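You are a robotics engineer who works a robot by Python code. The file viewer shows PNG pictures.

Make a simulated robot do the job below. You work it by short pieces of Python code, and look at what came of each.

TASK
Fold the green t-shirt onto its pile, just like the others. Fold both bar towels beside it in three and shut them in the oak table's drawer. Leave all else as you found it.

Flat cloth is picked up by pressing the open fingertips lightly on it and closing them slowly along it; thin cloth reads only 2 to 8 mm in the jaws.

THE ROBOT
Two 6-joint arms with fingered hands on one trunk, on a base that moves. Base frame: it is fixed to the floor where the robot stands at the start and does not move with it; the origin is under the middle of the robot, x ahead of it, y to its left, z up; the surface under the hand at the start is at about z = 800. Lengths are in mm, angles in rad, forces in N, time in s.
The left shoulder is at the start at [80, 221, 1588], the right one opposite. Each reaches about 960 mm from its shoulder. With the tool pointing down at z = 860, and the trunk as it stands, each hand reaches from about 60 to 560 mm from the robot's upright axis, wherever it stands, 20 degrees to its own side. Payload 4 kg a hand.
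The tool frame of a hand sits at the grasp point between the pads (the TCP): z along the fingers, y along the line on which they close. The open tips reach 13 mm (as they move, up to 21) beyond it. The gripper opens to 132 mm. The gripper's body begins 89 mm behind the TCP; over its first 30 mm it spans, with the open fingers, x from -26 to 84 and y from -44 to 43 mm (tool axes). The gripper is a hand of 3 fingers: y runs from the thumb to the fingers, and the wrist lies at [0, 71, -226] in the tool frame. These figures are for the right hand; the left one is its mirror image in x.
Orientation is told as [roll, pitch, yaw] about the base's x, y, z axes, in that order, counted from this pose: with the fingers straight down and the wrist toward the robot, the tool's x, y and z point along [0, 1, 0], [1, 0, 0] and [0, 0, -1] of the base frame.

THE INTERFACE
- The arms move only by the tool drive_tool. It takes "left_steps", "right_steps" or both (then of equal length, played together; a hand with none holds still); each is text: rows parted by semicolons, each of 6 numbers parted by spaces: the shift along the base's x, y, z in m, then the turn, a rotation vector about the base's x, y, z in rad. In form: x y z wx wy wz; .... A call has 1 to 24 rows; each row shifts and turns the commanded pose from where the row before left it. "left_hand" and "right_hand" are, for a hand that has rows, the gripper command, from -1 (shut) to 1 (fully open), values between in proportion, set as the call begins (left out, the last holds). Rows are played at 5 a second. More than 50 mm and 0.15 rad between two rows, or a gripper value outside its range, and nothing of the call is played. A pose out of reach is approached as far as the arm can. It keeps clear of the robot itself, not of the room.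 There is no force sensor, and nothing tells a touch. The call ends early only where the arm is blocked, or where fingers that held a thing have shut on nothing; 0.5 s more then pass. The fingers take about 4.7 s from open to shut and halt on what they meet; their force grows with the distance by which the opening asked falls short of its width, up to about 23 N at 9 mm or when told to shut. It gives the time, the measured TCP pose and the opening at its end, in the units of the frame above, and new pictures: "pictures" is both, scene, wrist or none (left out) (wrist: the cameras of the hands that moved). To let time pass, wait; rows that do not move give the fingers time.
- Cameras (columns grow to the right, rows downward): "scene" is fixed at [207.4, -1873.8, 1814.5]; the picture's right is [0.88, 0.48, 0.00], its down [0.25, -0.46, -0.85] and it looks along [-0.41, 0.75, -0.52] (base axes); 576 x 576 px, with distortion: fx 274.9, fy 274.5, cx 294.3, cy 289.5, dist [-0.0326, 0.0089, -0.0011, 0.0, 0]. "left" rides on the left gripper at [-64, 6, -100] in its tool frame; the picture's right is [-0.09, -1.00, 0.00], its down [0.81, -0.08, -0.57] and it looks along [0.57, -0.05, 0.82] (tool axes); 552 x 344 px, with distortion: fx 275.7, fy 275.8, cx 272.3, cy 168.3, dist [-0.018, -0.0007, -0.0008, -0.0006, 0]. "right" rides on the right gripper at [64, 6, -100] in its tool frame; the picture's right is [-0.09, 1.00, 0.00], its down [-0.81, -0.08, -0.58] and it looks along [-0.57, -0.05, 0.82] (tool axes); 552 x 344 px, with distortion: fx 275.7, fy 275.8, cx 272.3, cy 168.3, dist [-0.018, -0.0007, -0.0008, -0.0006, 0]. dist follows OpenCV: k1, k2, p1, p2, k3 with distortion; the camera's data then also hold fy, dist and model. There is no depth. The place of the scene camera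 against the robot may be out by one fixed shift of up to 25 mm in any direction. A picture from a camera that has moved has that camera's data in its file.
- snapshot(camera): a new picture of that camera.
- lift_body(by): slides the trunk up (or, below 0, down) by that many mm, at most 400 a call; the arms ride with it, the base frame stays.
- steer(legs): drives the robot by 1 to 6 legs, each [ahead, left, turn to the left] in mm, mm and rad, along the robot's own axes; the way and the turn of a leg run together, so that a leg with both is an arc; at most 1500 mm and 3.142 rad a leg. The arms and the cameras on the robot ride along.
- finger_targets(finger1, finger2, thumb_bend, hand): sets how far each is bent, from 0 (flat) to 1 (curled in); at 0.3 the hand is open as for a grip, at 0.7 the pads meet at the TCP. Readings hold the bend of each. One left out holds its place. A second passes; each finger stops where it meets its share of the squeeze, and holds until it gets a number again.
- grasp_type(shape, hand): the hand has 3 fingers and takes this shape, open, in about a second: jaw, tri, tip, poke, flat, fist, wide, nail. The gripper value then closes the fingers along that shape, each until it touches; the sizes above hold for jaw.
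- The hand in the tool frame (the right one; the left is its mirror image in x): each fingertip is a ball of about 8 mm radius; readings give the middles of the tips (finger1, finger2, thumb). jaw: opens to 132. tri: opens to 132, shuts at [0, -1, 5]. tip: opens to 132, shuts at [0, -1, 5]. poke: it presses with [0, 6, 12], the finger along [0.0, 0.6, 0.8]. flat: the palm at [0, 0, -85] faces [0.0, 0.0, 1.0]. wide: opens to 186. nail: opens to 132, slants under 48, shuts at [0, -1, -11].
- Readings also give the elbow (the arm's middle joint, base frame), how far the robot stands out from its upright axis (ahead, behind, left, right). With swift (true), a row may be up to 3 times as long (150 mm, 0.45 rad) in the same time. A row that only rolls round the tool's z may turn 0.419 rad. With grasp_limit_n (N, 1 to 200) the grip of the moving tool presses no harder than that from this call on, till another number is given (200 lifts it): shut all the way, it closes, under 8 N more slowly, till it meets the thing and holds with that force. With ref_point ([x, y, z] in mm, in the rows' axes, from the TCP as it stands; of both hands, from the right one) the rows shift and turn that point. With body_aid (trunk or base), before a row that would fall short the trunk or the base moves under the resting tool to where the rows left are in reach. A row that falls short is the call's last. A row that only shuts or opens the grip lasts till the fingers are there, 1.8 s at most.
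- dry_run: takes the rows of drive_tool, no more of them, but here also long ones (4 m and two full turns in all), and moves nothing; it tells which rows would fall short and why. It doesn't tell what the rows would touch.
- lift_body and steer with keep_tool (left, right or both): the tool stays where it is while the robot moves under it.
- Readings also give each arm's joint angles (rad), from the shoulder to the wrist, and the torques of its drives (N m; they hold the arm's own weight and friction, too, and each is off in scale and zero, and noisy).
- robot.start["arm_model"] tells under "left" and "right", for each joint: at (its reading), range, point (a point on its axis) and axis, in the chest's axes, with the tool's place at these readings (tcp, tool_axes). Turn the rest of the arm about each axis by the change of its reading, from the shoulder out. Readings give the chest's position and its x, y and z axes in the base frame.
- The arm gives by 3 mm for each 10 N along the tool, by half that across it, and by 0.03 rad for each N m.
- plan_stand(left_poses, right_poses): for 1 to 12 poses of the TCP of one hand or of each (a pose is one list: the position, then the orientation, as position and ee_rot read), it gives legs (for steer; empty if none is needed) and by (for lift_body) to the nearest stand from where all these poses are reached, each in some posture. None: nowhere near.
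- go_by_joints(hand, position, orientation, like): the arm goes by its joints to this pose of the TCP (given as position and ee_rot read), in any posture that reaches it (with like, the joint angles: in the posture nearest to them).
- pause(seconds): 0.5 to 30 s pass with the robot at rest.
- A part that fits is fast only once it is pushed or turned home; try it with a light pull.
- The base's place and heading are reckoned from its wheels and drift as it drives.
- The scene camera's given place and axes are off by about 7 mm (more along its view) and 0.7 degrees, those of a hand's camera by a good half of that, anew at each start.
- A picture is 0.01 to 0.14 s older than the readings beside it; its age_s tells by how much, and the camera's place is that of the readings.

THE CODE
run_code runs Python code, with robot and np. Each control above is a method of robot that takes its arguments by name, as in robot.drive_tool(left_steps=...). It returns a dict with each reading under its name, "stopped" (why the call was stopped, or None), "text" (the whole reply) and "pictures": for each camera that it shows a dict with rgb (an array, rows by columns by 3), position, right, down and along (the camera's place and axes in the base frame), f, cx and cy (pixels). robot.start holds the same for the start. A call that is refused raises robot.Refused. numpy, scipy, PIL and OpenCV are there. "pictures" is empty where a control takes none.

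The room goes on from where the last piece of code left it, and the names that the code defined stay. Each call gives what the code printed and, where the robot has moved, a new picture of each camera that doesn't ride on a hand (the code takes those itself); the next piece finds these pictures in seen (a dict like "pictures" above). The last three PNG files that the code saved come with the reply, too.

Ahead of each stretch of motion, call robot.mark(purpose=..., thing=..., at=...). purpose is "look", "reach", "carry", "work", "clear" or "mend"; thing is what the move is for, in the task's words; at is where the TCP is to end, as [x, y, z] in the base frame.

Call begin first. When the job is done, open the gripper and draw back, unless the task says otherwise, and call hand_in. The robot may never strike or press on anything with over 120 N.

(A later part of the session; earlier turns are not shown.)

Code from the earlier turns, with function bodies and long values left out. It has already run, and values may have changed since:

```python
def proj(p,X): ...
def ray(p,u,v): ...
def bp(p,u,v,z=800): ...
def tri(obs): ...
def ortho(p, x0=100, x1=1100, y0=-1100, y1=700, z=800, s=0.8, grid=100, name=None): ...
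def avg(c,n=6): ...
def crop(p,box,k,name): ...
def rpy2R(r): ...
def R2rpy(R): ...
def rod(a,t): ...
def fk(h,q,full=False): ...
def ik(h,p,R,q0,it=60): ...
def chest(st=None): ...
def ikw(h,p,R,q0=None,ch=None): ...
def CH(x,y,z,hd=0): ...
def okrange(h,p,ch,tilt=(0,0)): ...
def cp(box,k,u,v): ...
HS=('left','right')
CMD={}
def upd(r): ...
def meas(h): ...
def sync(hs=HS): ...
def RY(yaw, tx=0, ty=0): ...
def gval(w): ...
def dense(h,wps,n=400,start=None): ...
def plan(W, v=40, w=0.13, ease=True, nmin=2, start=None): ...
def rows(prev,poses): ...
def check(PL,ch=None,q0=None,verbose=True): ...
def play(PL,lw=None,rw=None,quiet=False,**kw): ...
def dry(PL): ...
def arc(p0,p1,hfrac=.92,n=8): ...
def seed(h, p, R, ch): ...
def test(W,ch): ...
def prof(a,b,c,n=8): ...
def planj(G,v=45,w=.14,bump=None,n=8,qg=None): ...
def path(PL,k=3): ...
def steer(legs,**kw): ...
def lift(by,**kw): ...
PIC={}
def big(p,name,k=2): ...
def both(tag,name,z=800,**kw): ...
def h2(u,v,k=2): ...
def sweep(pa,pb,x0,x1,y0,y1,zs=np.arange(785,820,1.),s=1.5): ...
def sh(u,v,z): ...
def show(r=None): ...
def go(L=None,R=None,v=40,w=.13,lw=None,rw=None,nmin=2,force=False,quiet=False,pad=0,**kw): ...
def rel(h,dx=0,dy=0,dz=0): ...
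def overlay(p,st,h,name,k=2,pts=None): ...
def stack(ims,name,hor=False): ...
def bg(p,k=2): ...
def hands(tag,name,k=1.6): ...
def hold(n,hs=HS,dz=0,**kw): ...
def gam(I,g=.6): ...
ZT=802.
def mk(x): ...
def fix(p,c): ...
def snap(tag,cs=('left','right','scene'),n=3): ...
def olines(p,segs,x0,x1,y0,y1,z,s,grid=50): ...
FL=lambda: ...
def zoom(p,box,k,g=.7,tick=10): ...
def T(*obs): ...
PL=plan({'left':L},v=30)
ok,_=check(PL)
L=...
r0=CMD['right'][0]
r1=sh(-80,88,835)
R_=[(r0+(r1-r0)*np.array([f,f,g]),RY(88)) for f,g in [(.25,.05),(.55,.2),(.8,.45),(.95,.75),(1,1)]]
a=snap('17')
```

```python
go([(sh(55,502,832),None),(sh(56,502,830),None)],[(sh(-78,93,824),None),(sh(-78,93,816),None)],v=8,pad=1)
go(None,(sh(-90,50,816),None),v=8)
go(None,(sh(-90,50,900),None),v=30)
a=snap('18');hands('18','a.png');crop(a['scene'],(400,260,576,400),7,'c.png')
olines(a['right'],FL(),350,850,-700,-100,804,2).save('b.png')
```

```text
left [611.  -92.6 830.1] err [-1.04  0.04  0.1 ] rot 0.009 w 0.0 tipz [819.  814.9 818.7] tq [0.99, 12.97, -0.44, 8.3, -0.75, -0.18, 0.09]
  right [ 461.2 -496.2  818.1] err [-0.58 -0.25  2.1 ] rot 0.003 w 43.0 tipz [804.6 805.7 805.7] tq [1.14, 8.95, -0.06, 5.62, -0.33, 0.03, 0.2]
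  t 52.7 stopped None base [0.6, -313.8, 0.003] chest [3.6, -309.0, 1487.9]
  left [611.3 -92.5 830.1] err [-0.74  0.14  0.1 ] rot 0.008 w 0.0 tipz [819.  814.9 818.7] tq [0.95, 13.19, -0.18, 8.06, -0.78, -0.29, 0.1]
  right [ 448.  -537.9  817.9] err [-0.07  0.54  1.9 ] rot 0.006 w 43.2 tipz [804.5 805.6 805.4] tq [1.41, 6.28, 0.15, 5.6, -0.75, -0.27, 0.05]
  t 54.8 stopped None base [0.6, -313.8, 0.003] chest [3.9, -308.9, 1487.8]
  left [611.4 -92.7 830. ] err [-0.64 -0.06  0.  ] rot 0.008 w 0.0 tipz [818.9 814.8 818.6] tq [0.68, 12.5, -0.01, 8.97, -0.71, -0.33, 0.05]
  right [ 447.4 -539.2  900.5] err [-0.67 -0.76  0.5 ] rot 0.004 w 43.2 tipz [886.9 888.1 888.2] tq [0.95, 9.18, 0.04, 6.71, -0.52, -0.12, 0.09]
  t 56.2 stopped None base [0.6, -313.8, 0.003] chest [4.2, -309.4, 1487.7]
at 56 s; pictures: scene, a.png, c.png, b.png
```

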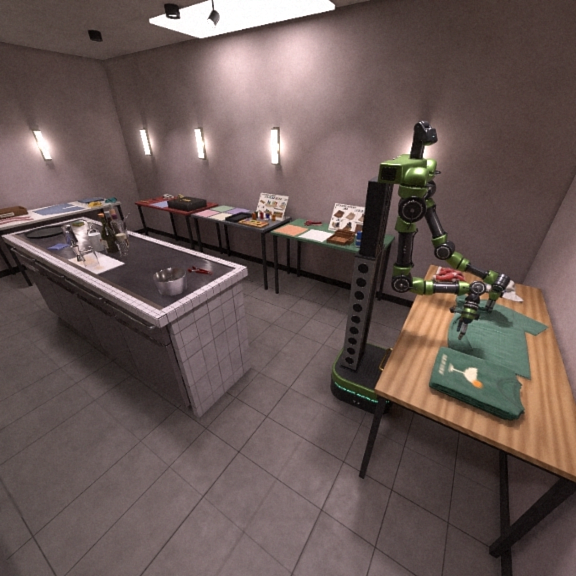

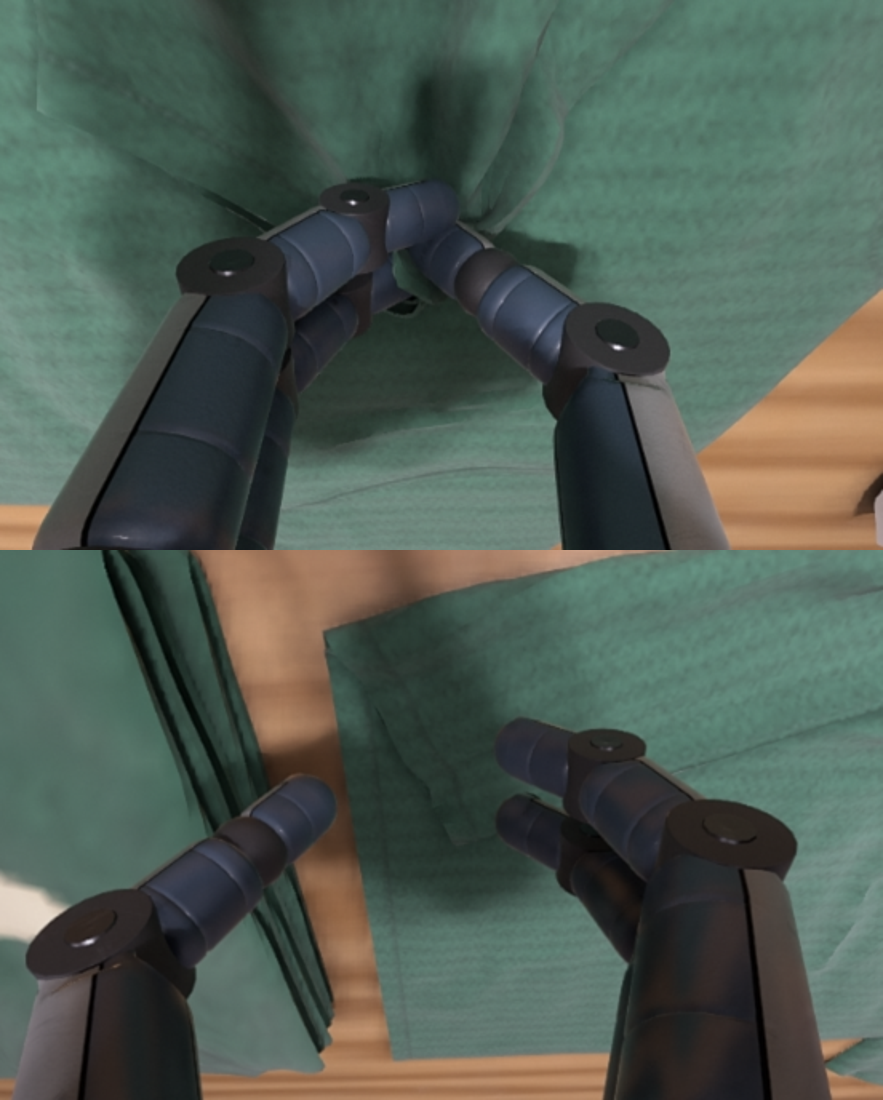

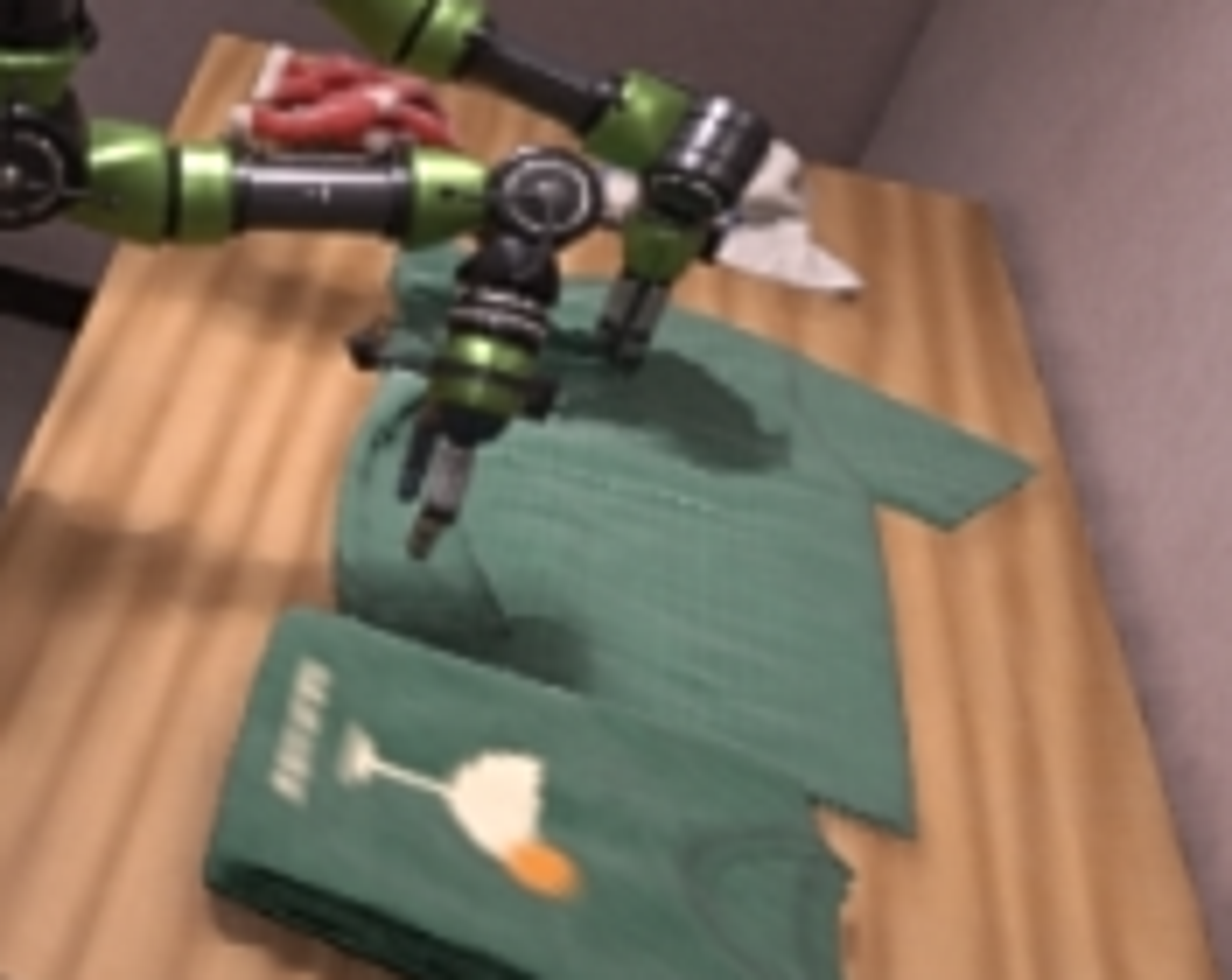

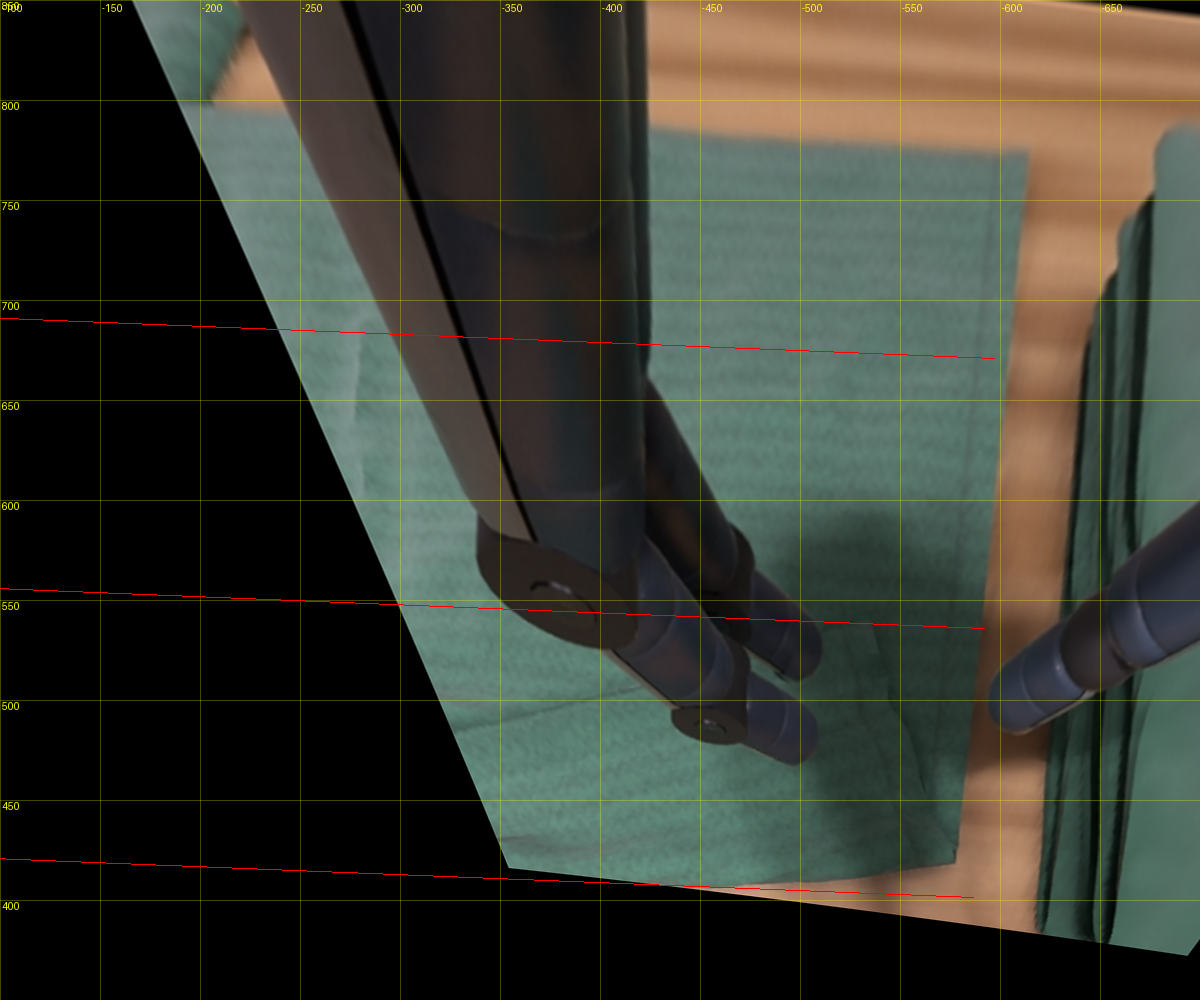

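```python
robot.mark(purpose='clear',thing='green t-shirt',at=[560,-95,920])
PL={'left':[CMD['left']]*6+plan({'left':[((606,-93,870),None),((545,-95,925),None)]},v=30)['left']}
play(PL,lw=40)
a=snap('19');big(a['left'],'a.png');crop(a['scene'],(400,260,576,400),7,'c.png')
olines(a['left'],FL(),430,950,-350,150,806,2).save('b.png')
```

```text
left [543.9 -95.1 925. ] err [-1.1 -0.1  0. ] rot 0.008 w 40.3 tipz [912.3 912.  912.8] tq [0.5, 9.91, -0.08, 9.09, -0.6, -0.25, 0.03]
  right [ 447.3 -539.1  900.7] err [-0.77 -0.66  0.7 ] rot 0.005 w 43.2 tipz [887.1 888.3 888.4] tq [0.22, 8.74, -0.18, 6.54, -0.45, -0.02, 0.14]
  t 59.8 stopped None base [0.6, -313.8, 0.003] chest [3.8, -309.3, 1487.8]
at 60 s; pictures: scene, a.png, c.png, b.png
```

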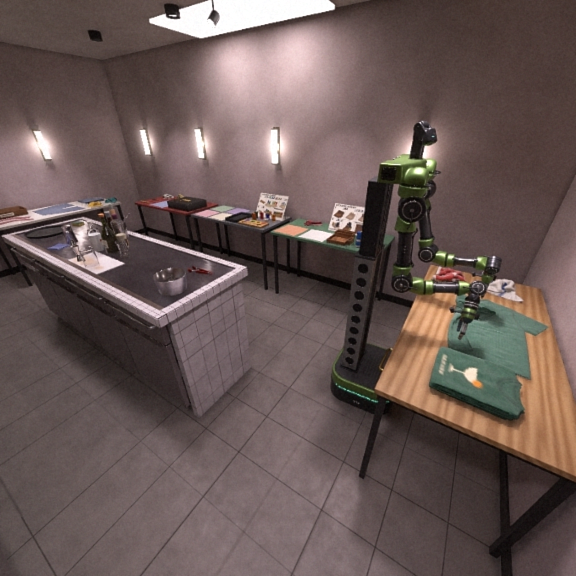

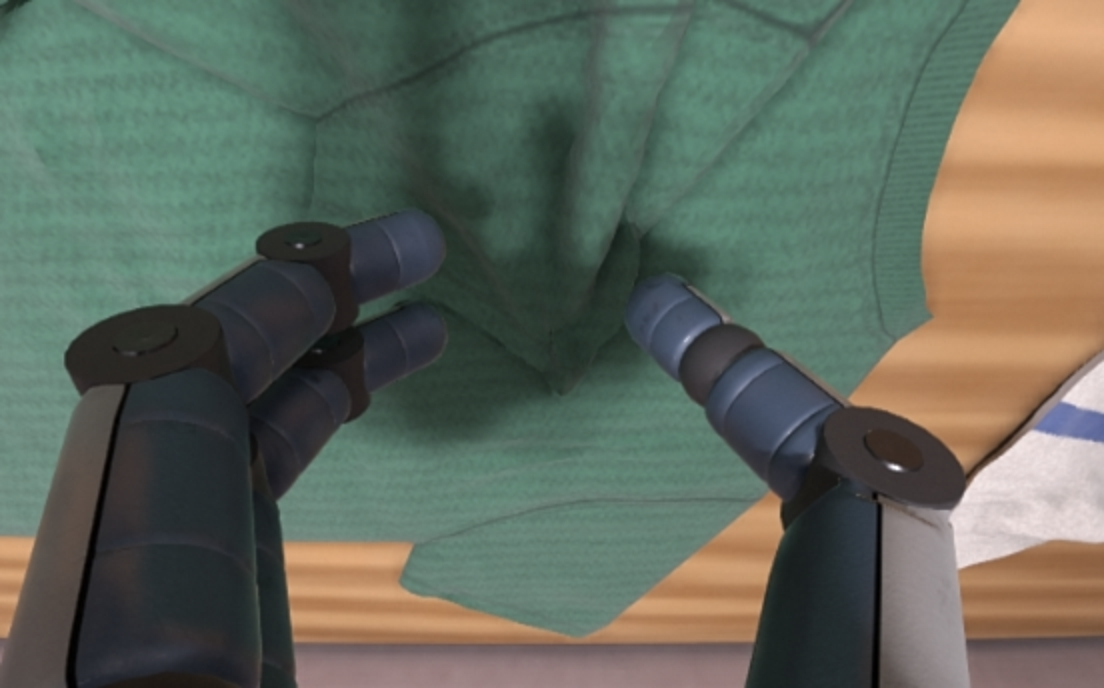

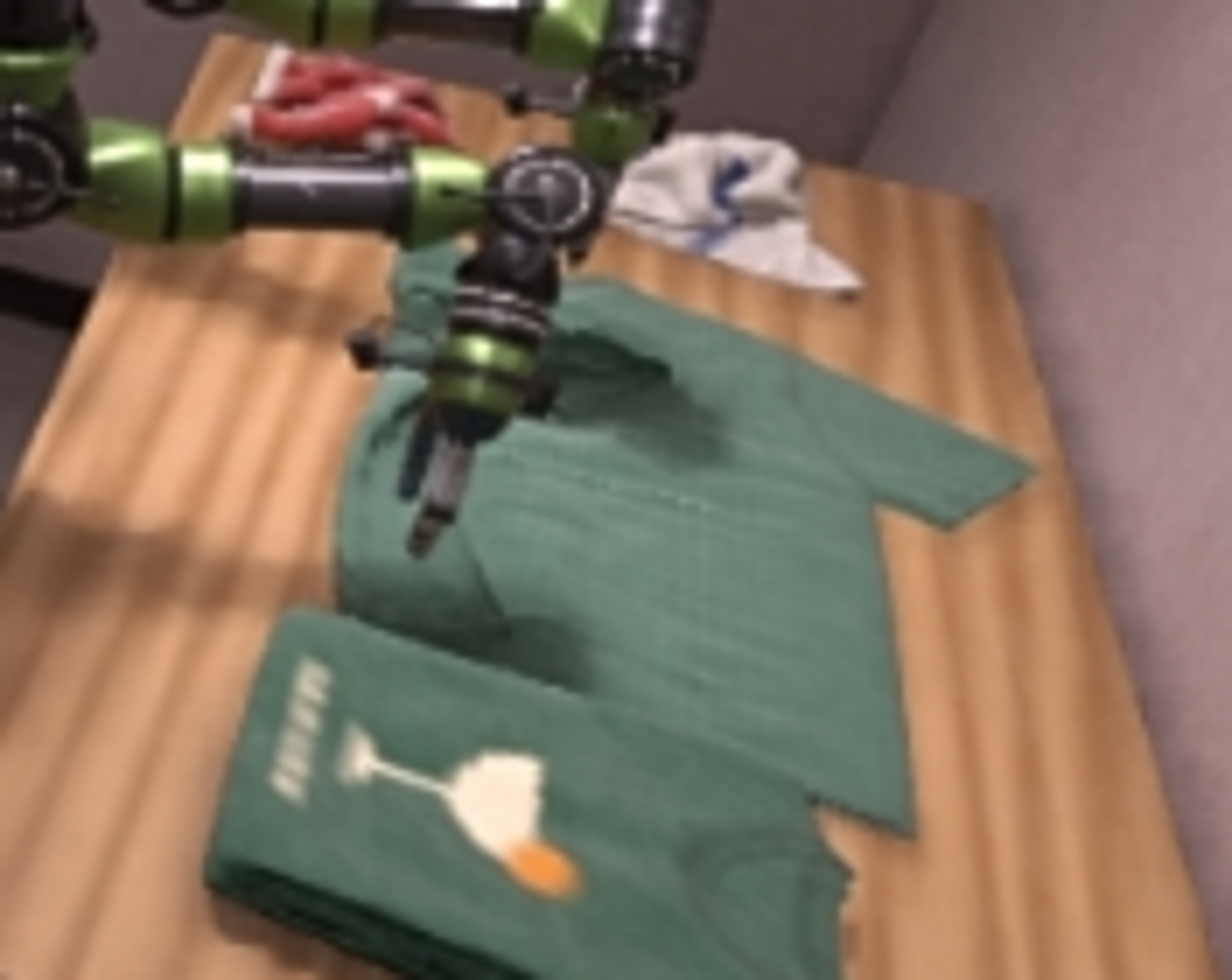

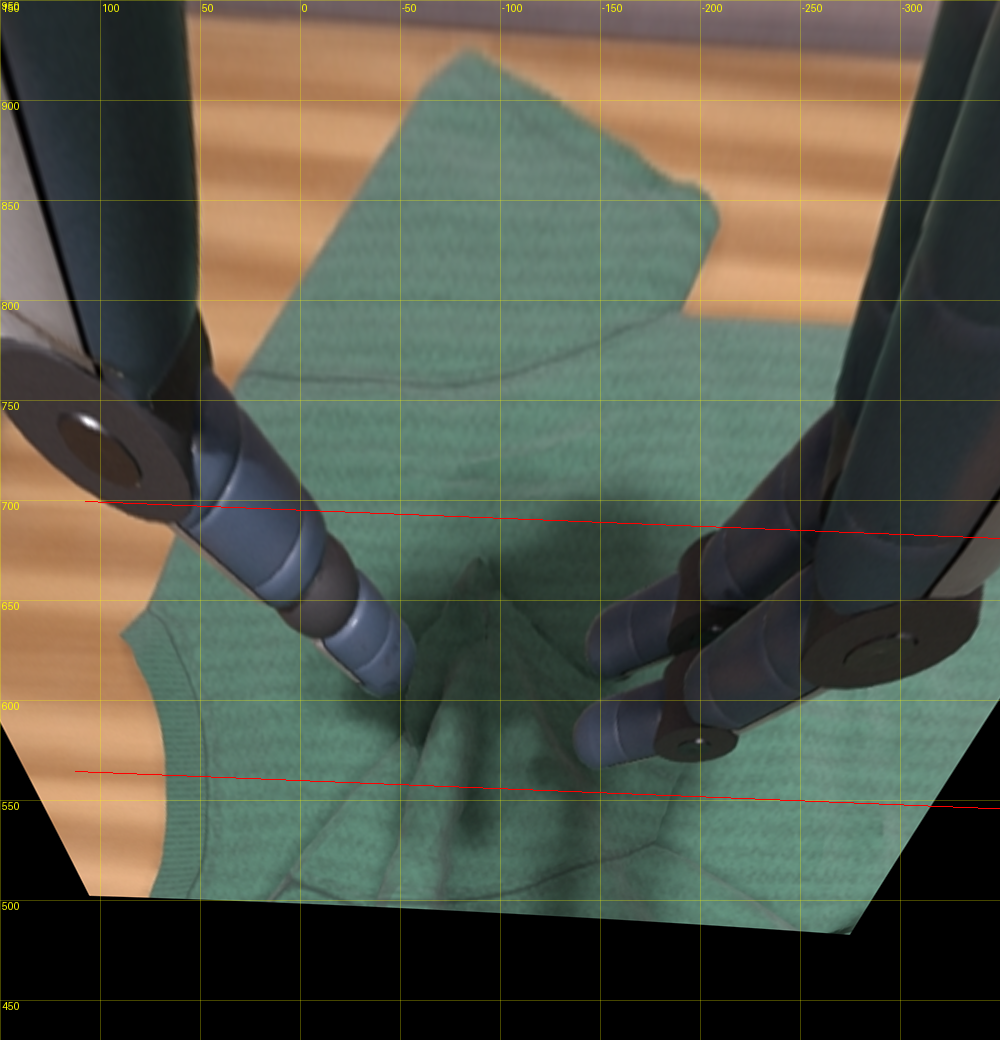

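```python
ch=CH(200,-375,1390)
test({'left':[((888,-92,815),RY(-100))]+[(p,RY(y,tt)) for y,tt,p in zip(prof(-100,-115,-95),prof(0,15,30),arc((888,-92,820),(500,-85,830),.8))],
      'right':[((757,-585,815),RY(88))]+[(p,RY(y,tt)) for y,tt,p in zip(prof(88,98,90),prof(0,12,30),arc((757,-585,820),(585,-570,828),.8))]},ch)
robot.mark(purpose='reach',thing='green t-shirt',at=[860,-90,900])
go(((655,-25,1000),RY(-104)),((545,-520,990),RY(92)),v=40,lw=60,rw=60)
steer([[200,-62,0]])
lift(-98)
a=snap('20');hands('20','a.png');crop(a['scene'],(400,230,576,400),7,'c.png')
stack([olines(a['left'],FL(),750,1000,-300,100,802,2.4),olines(a['right'],FL(),650,900,-750,-350,802,2.4)],'b.png')
```

```text
left rows 16 worst 0.0mm 0.000rad @13 maxstep 0.23 margin 0.08 (3, 11) q [-0.03 -0.77  0.    2.24 -0.84 -1.07 -1.17]
  right rows 16 worst 0.0mm 0.000rad @13 maxstep 0.12 margin 0.19 (5, 4) q [-0.46 -0.45  0.    2.09 -0.84 -1.56 -0.94]
  left [ 653.9  -24.7 1000.7] err [-1.1  0.3  0.7] rot 0.002 w 60.2 tipz [987.5 987.3 988.9] tq [0.35, 13.05, -0.09, 8.82, -0.78, 0.05, 0.03]
  right [ 543.8 -520.2  991.1] err [-1.2 -0.2  1.1] rot 0.004 w 59.2 tipz [978.3 977.9 978.6] tq [0.5, 13.14, -0.13, 6.77, -0.39, 0.16, 0.1]
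  t 61.4 stopped None base [0.5, -313.8, 0.003] chest [4.5, -309.1, 1487.8]
  left [ 853.4  -83.6 1000.5] err [0. 0. 0.] rot 0.000 w 60.2 tipz [987.2 987.  988.8] tq [0.73, 14.0, -0.2, 9.0, -0.64, 0.17, 0.07]
  right [ 745.4 -579.4  990.9] err [0. 0. 0.] rot 0.000 w 59.2 tipz [978.  977.8 978.4] tq [0.66, 13.86, -0.09, 6.9, -0.42, 0.14, 0.19]
  t 64.1 stopped None base [203.3, -371.8, 0.012] chest [205.5, -370.6, 1487.8]
  left [853.6 -84.  903.2] err [0. 0. 0.] rot 0.000 w 60.2 tipz [889.9 889.7 891.5] tq [0.81, 12.88, -0.34, 9.07, -0.67, 0.1, 0.05]
  right [ 746.2 -579.6  893.4] err [0. 0. 0.] rot 0.000 w 59.2 tipz [880.6 880.2 880.9] tq [0.84, 13.68, -0.14, 6.23, -0.39, 0.11, 0.1]
  t 66.0 stopped None base [203.3, -371.8, 0.012] chest [205.9, -370.8, 1389.7]
at 66 s; pictures: scene, a.png, c.png, b.png
```

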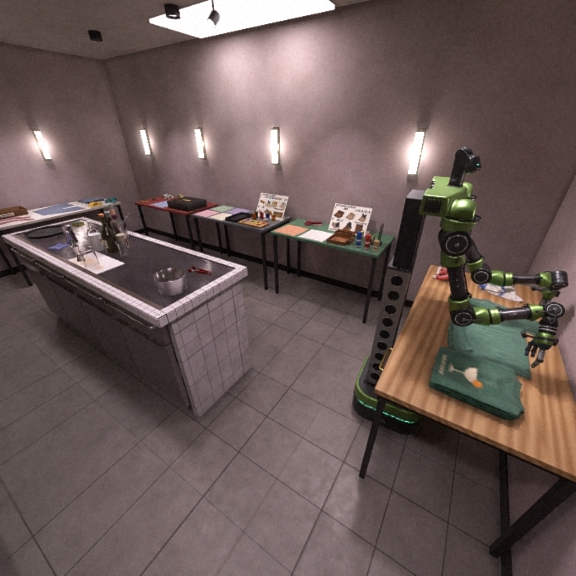

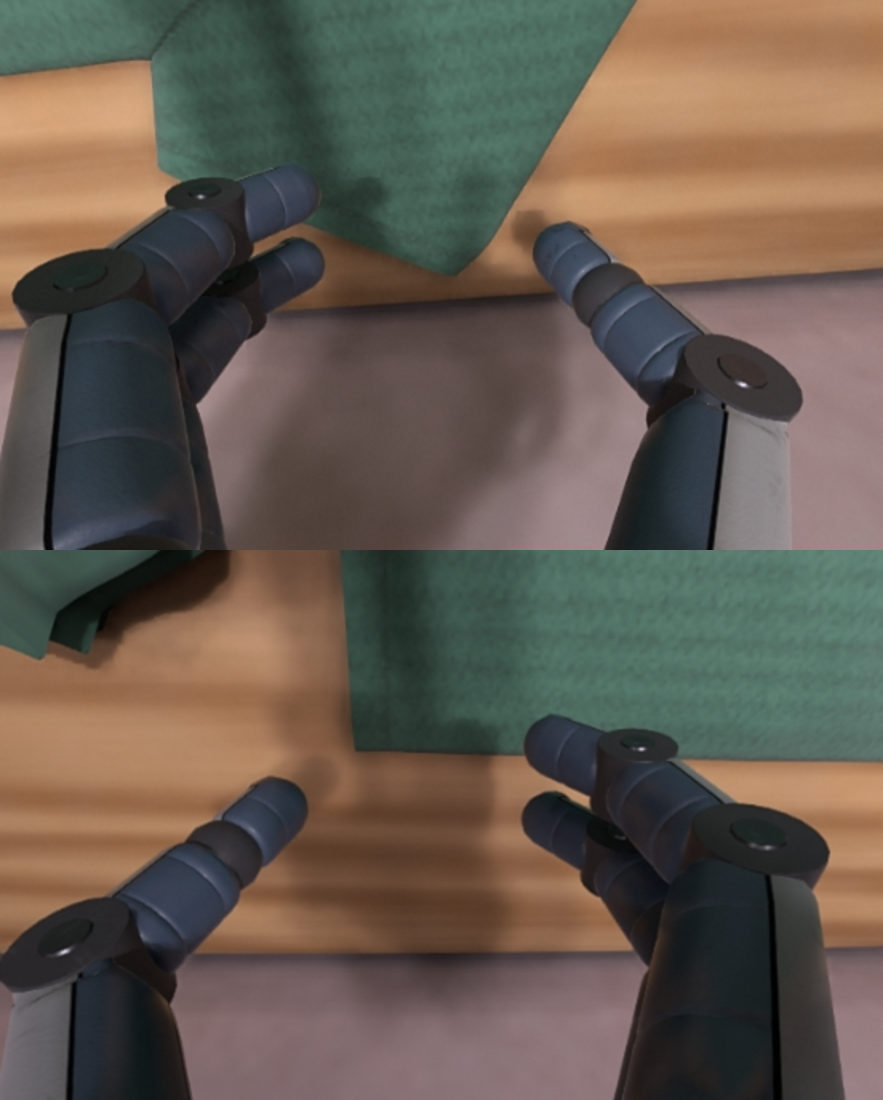

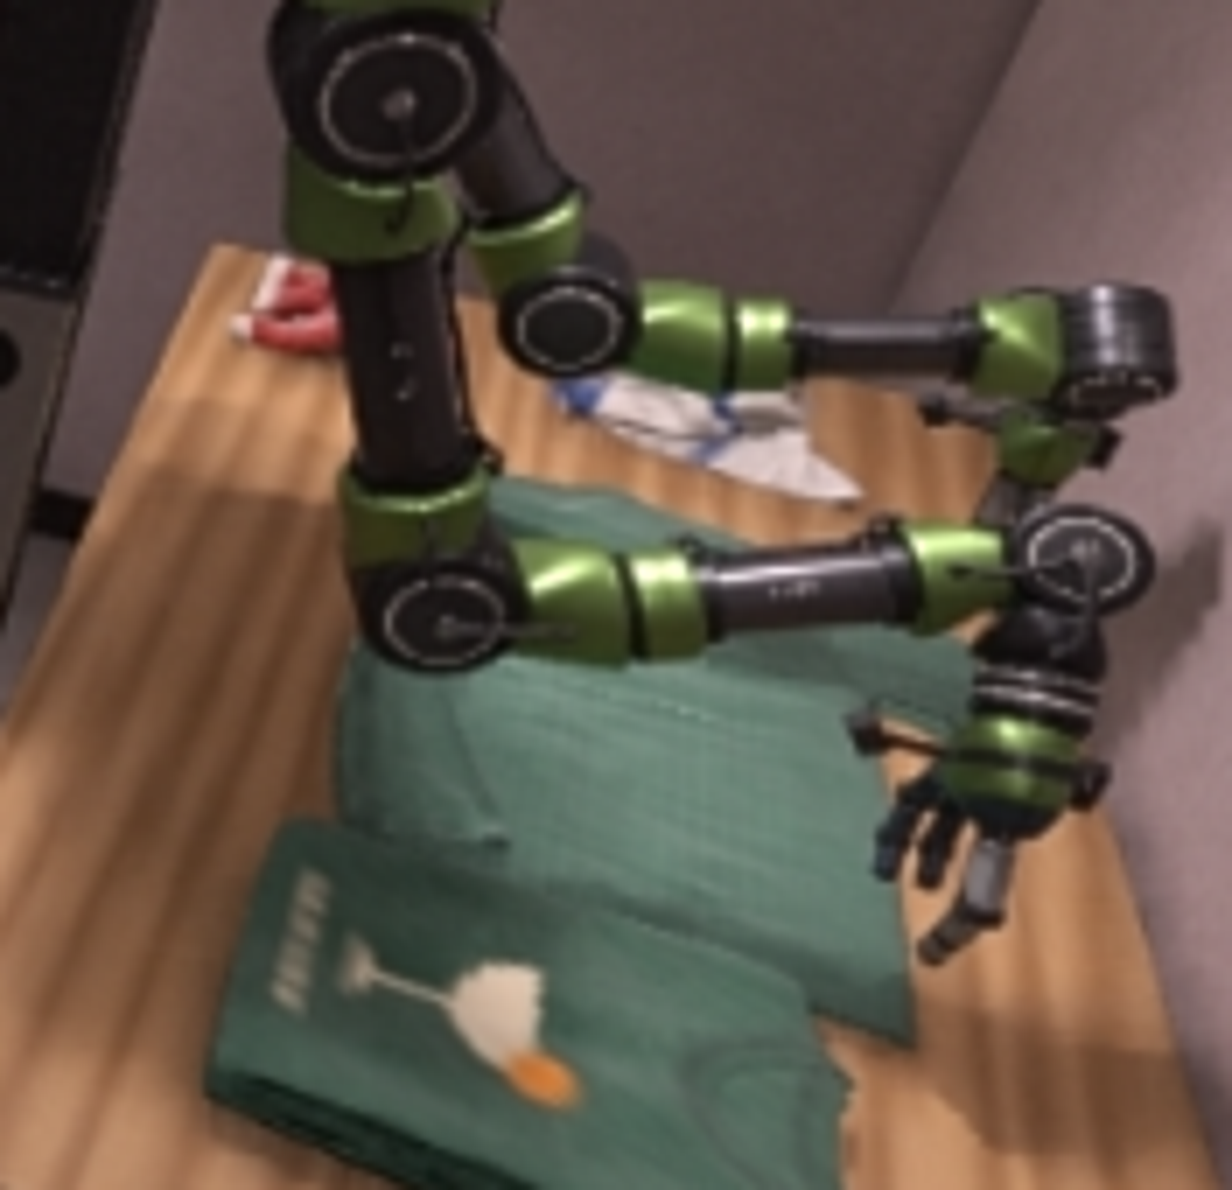

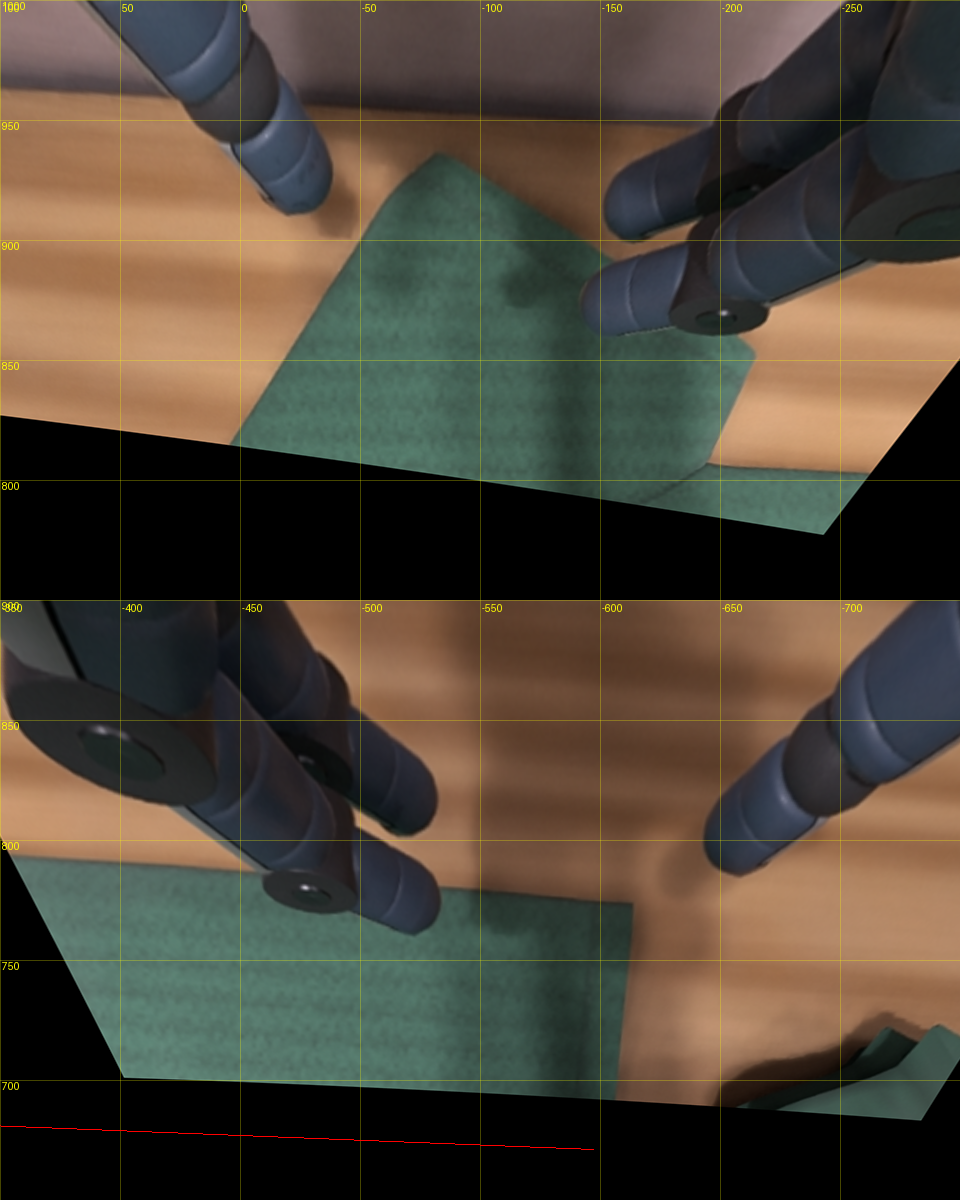

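```python
def pinch(T,w0,z=813.3,n=None,quiet=False):
    # T: hand -> drift (dx,dy) of the TCP while the fingers shut
    k=int(np.ceil(w0/28/.2));n=n or k+3;PL={}
    for h,d in T.items():
        p,R=CMD[h];PL[h]=[(np.array([p[0]+d[0]*min(1,(i+1)/k),p[1]+d[1]*min(1,(i+1)/k),z if z else p[2]]),R) for i in range(n)]
    return play(PL,lw=0 if 'left' in T else None,rw=0 if 'right' in T else None,quiet=quiet)
robot.mark(purpose='reach',thing='green t-shirt',at=[897,-88,814])
go([((890,-87,850),RY(-100)),((897,-88,822),RY(-100)),((897,-88,814),RY(-100))],[((757,-582,848),RY(87)),((760,-583,822),RY(86)),((760,-583,814),RY(86))],v=14,lw=32,rw=32,pad=1)
a=snap('21',HS);hands('21','a.png')
```

```text
left [897.8 -87.8 815.4] err [0.8 0.2 1.4] rot 0.005 w 32.5 tipz [802.6 802.5 803.5] tq [0.56, 13.02, -0.31, 6.3, -0.15, -0.23, -0.05]
  right [ 760.1 -583.3  816.1] err [ 0.1 -0.3  2.1] rot 0.005 w 32.1 tipz [803.  802.8 804.7] tq [-0.09, 11.97, -0.32, 4.47, 0.12, 0.03, 0.2]
  t 68.6 stopped None base [203.3, -371.8, 0.012] chest [204.8, -370.9, 1389.9]
at 69 s; pictures: scene, a.png
```

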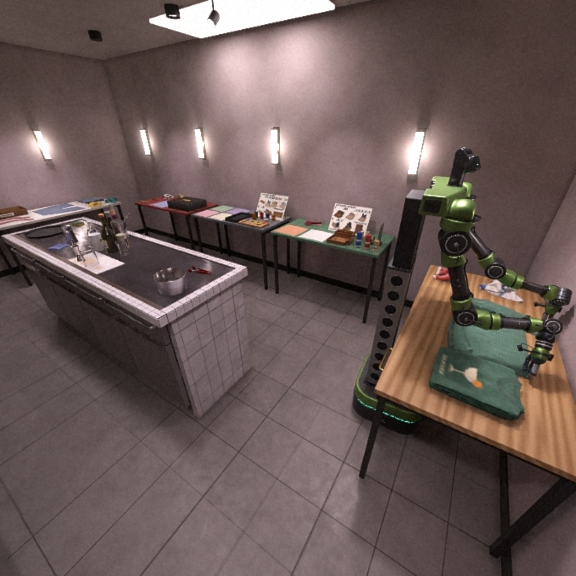

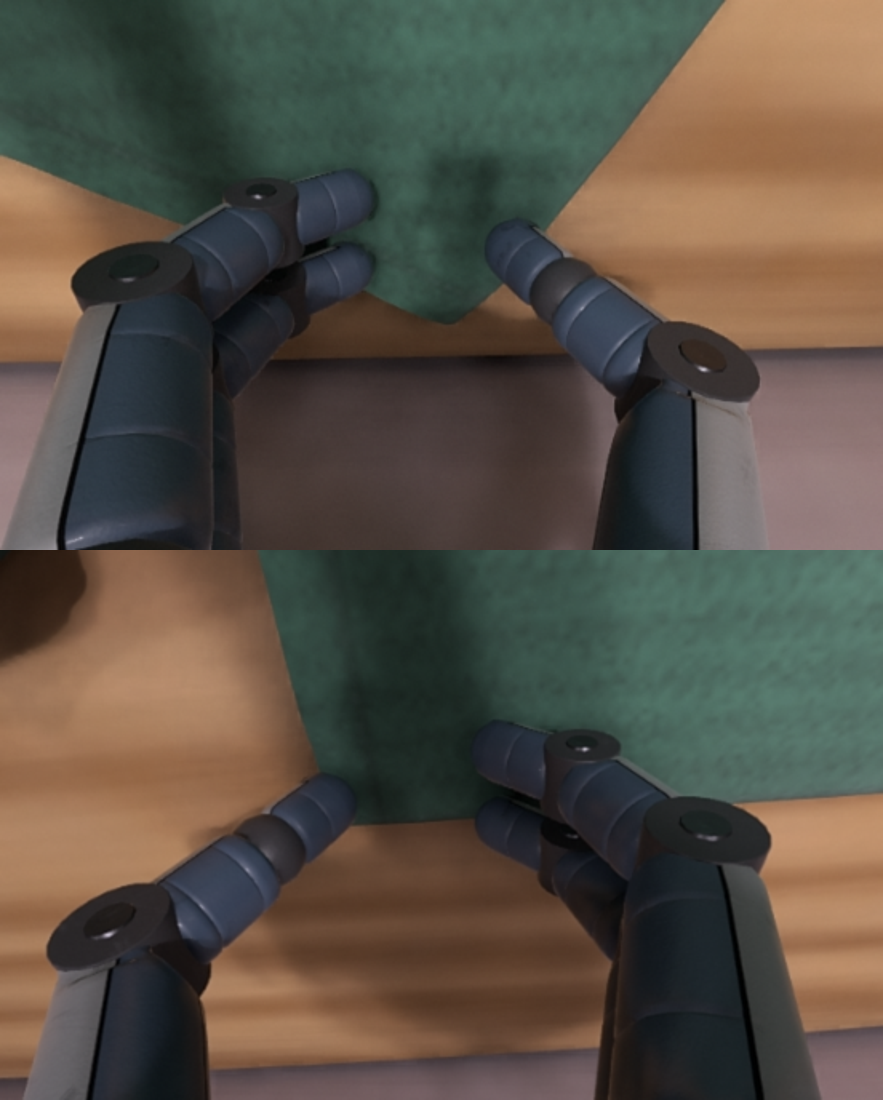

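```python
pinch({'left':(-5,-6),'right':(0,15)},32,z=813.5)
snap('22',HS)
robot.mark(purpose='work',thing='green t-shirt',at=list(sh(-45,514,838)))
go((sh(308,513,872),RY(-103,4)),(sh(211,33,838),RY(88,2)),v=20)
a=snap('23');hands('22','a.png');hands('23','b.png')
```

```text
left [893.8 -94.4 815.8] err [ 1.8 -0.4  2.3] rot 0.004 w 0.0 tipz [802.2 802.6 803.5] tq [1.09, 12.02, -0.24, 6.26, -0.36, -0.27, -0.01]
  right [ 760.5 -568.4  815.1] err [ 0.5 -0.4  1.6] rot 0.004 w 0.0 tipz [803.4 801.9 804.3] tq [0.3, 11.18, -0.08, 4.9, 0.12, -0.03, 0.09]
  t 71.0 stopped None base [203.3, -371.8, 0.012] chest [204.9, -371.0, 1389.7]
  left [864.1 -91.4 870.8] err [-0.17  0.33 -1.2 ] rot 0.005 w 0.0 tipz [856.4 858.2 858.6] tq [0.77, 13.56, -0.28, 8.92, -0.79, -0.06, 0.03]
  right [ 747.7 -567.6  837. ] err [-0.45 -0.13 -1.  ] rot 0.005 w 0.0 tipz [824.9 824.2 826.2] tq [0.66, 12.97, -0.08, 7.22, -0.59, -0.16, 0.08]
  t 72.5 stopped None base [203.3, -371.8, 0.012] chest [205.9, -370.7, 1389.7]
at 73 s; pictures: scene, a.png, b.png
```

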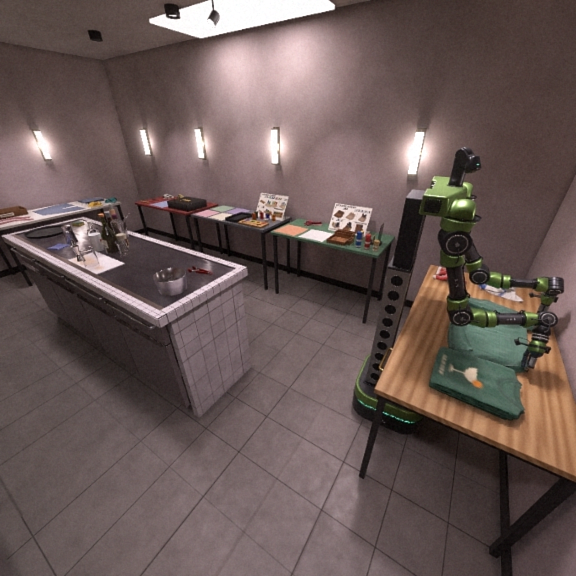

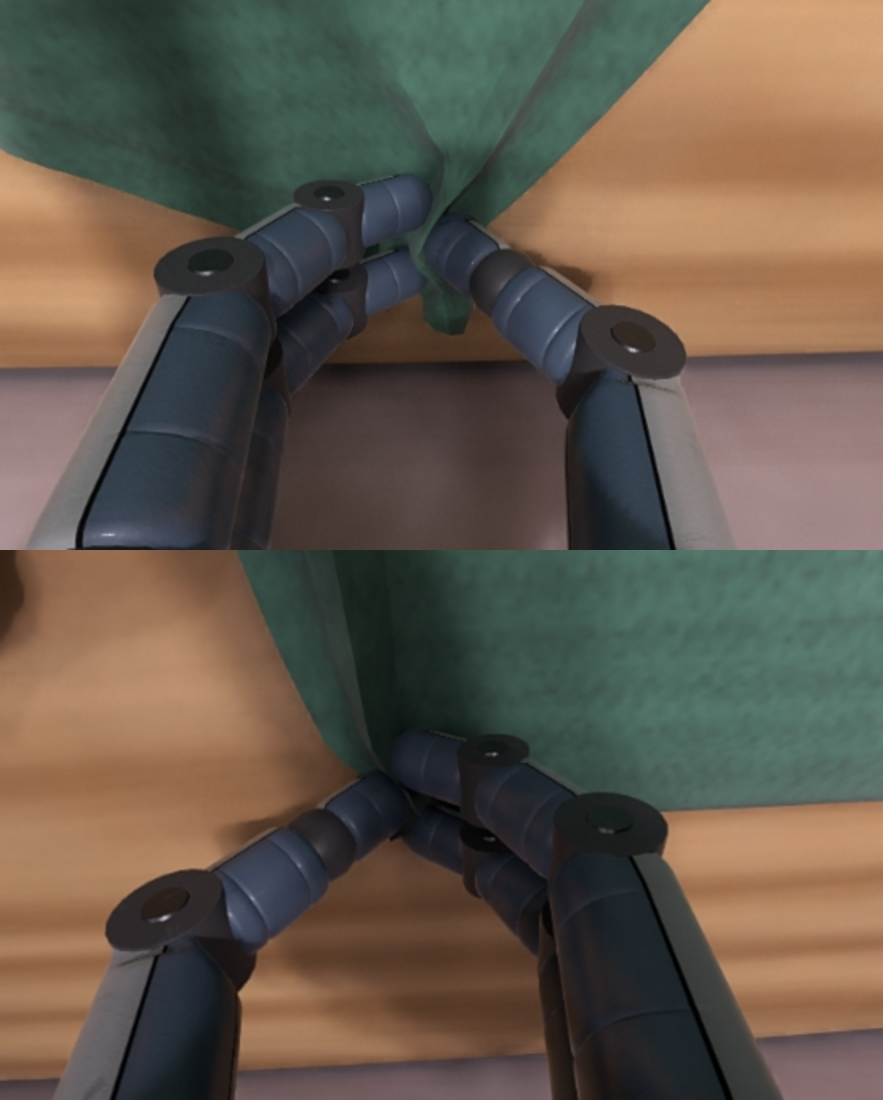

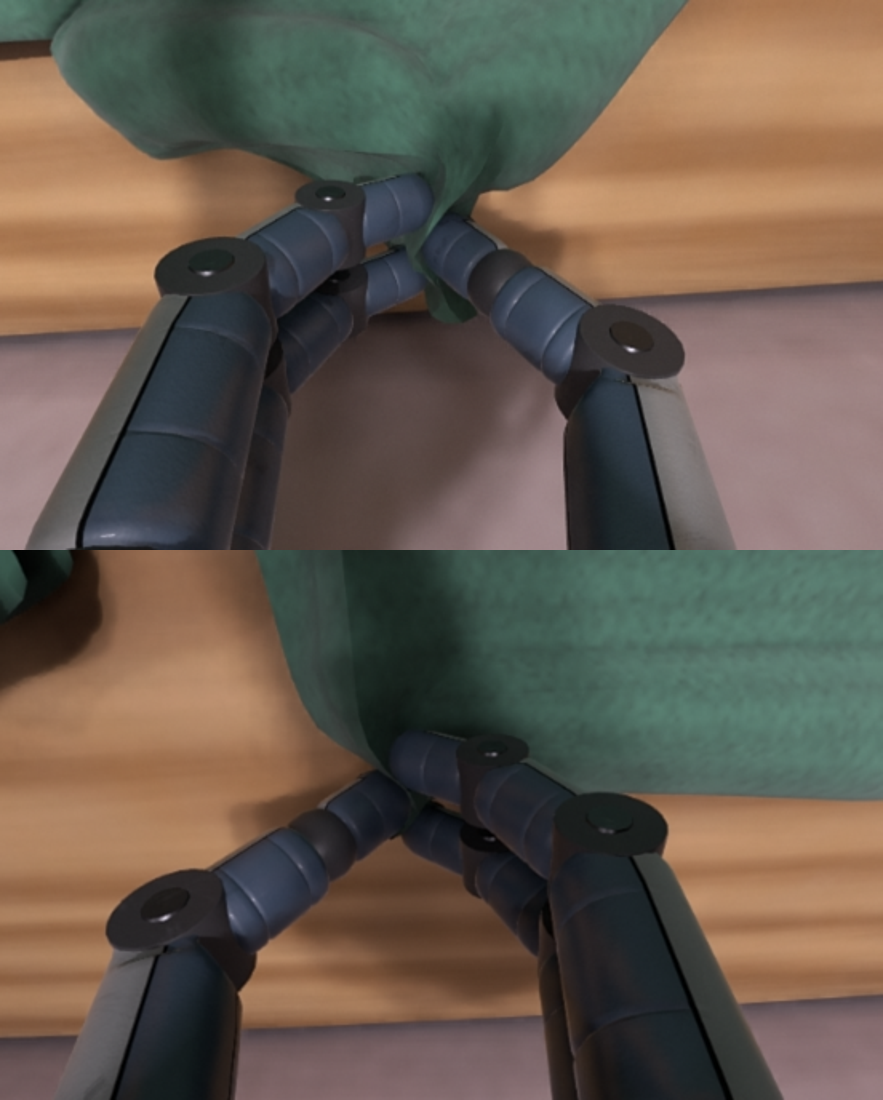

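```python
L=[];R_=[]
for th in [40,62,85,108,130,150,172]:
    f=(th-18)/154;t=np.radians(th)
    L.append((sh(137+182*np.cos(t),514,815+172*np.sin(t)),RY(np.interp(f,[0,.5,1],[-103,-116,-96]),np.interp(f,[0,.5,1],[4,16,30]))))
    R_.append((sh(137+(76-10*f)*np.cos(t),32,820+62*np.sin(t)),RY(np.interp(f,[0,.5,1],[88,96,89]),np.interp(f,[0,.5,1],[2,13,30]))))
PL=plan({'left':L,'right':R_},v=30);ok,_=check(PL)
if ok:
    play(PL);a=snap('24');hands('24','a.png');crop(a['scene'],(400,230,576,400),7,'c.png')
    stack([olines(a[h],FL(),400,800,-700,150,806,1.6) for h in HS],'b.png')
```

```text
left rows 18 worst 0.0mm 0.000rad @15 maxstep 0.15 margin 0.09 (3, 12) q [-0.   -0.74  0.    2.26 -0.81 -1.07 -1.25]
  right rows 18 worst 0.0mm 0.000rad @0 maxstep 0.08 margin 0.16 (5, 2) q [-0.42 -0.4   0.    2.06 -0.83 -1.56 -0.97]
  left [514.3 -76.5 838.8] err [ 0.93  0.18 -0.14] rot 0.006 w 0.0 tipz [819.7 831.4 827.4] tq [0.48, -2.01, -0.06, 9.15, -0.75, -0.01, 0.05]
  right [ 608.4 -562.6  827.5] err [-0.46  0.29 -1.13] rot 0.004 w 0.0 tipz [810.6 820.9 816.8] tq [0.38, 2.01, 0.03, 6.74, -0.47, 0.0, 0.17]
  t 78.2 stopped None base [203.3, -371.8, 0.012] chest [202.2, -370.9, 1389.7]
at 79 s; pictures: scene, a.png, c.png, b.png
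```

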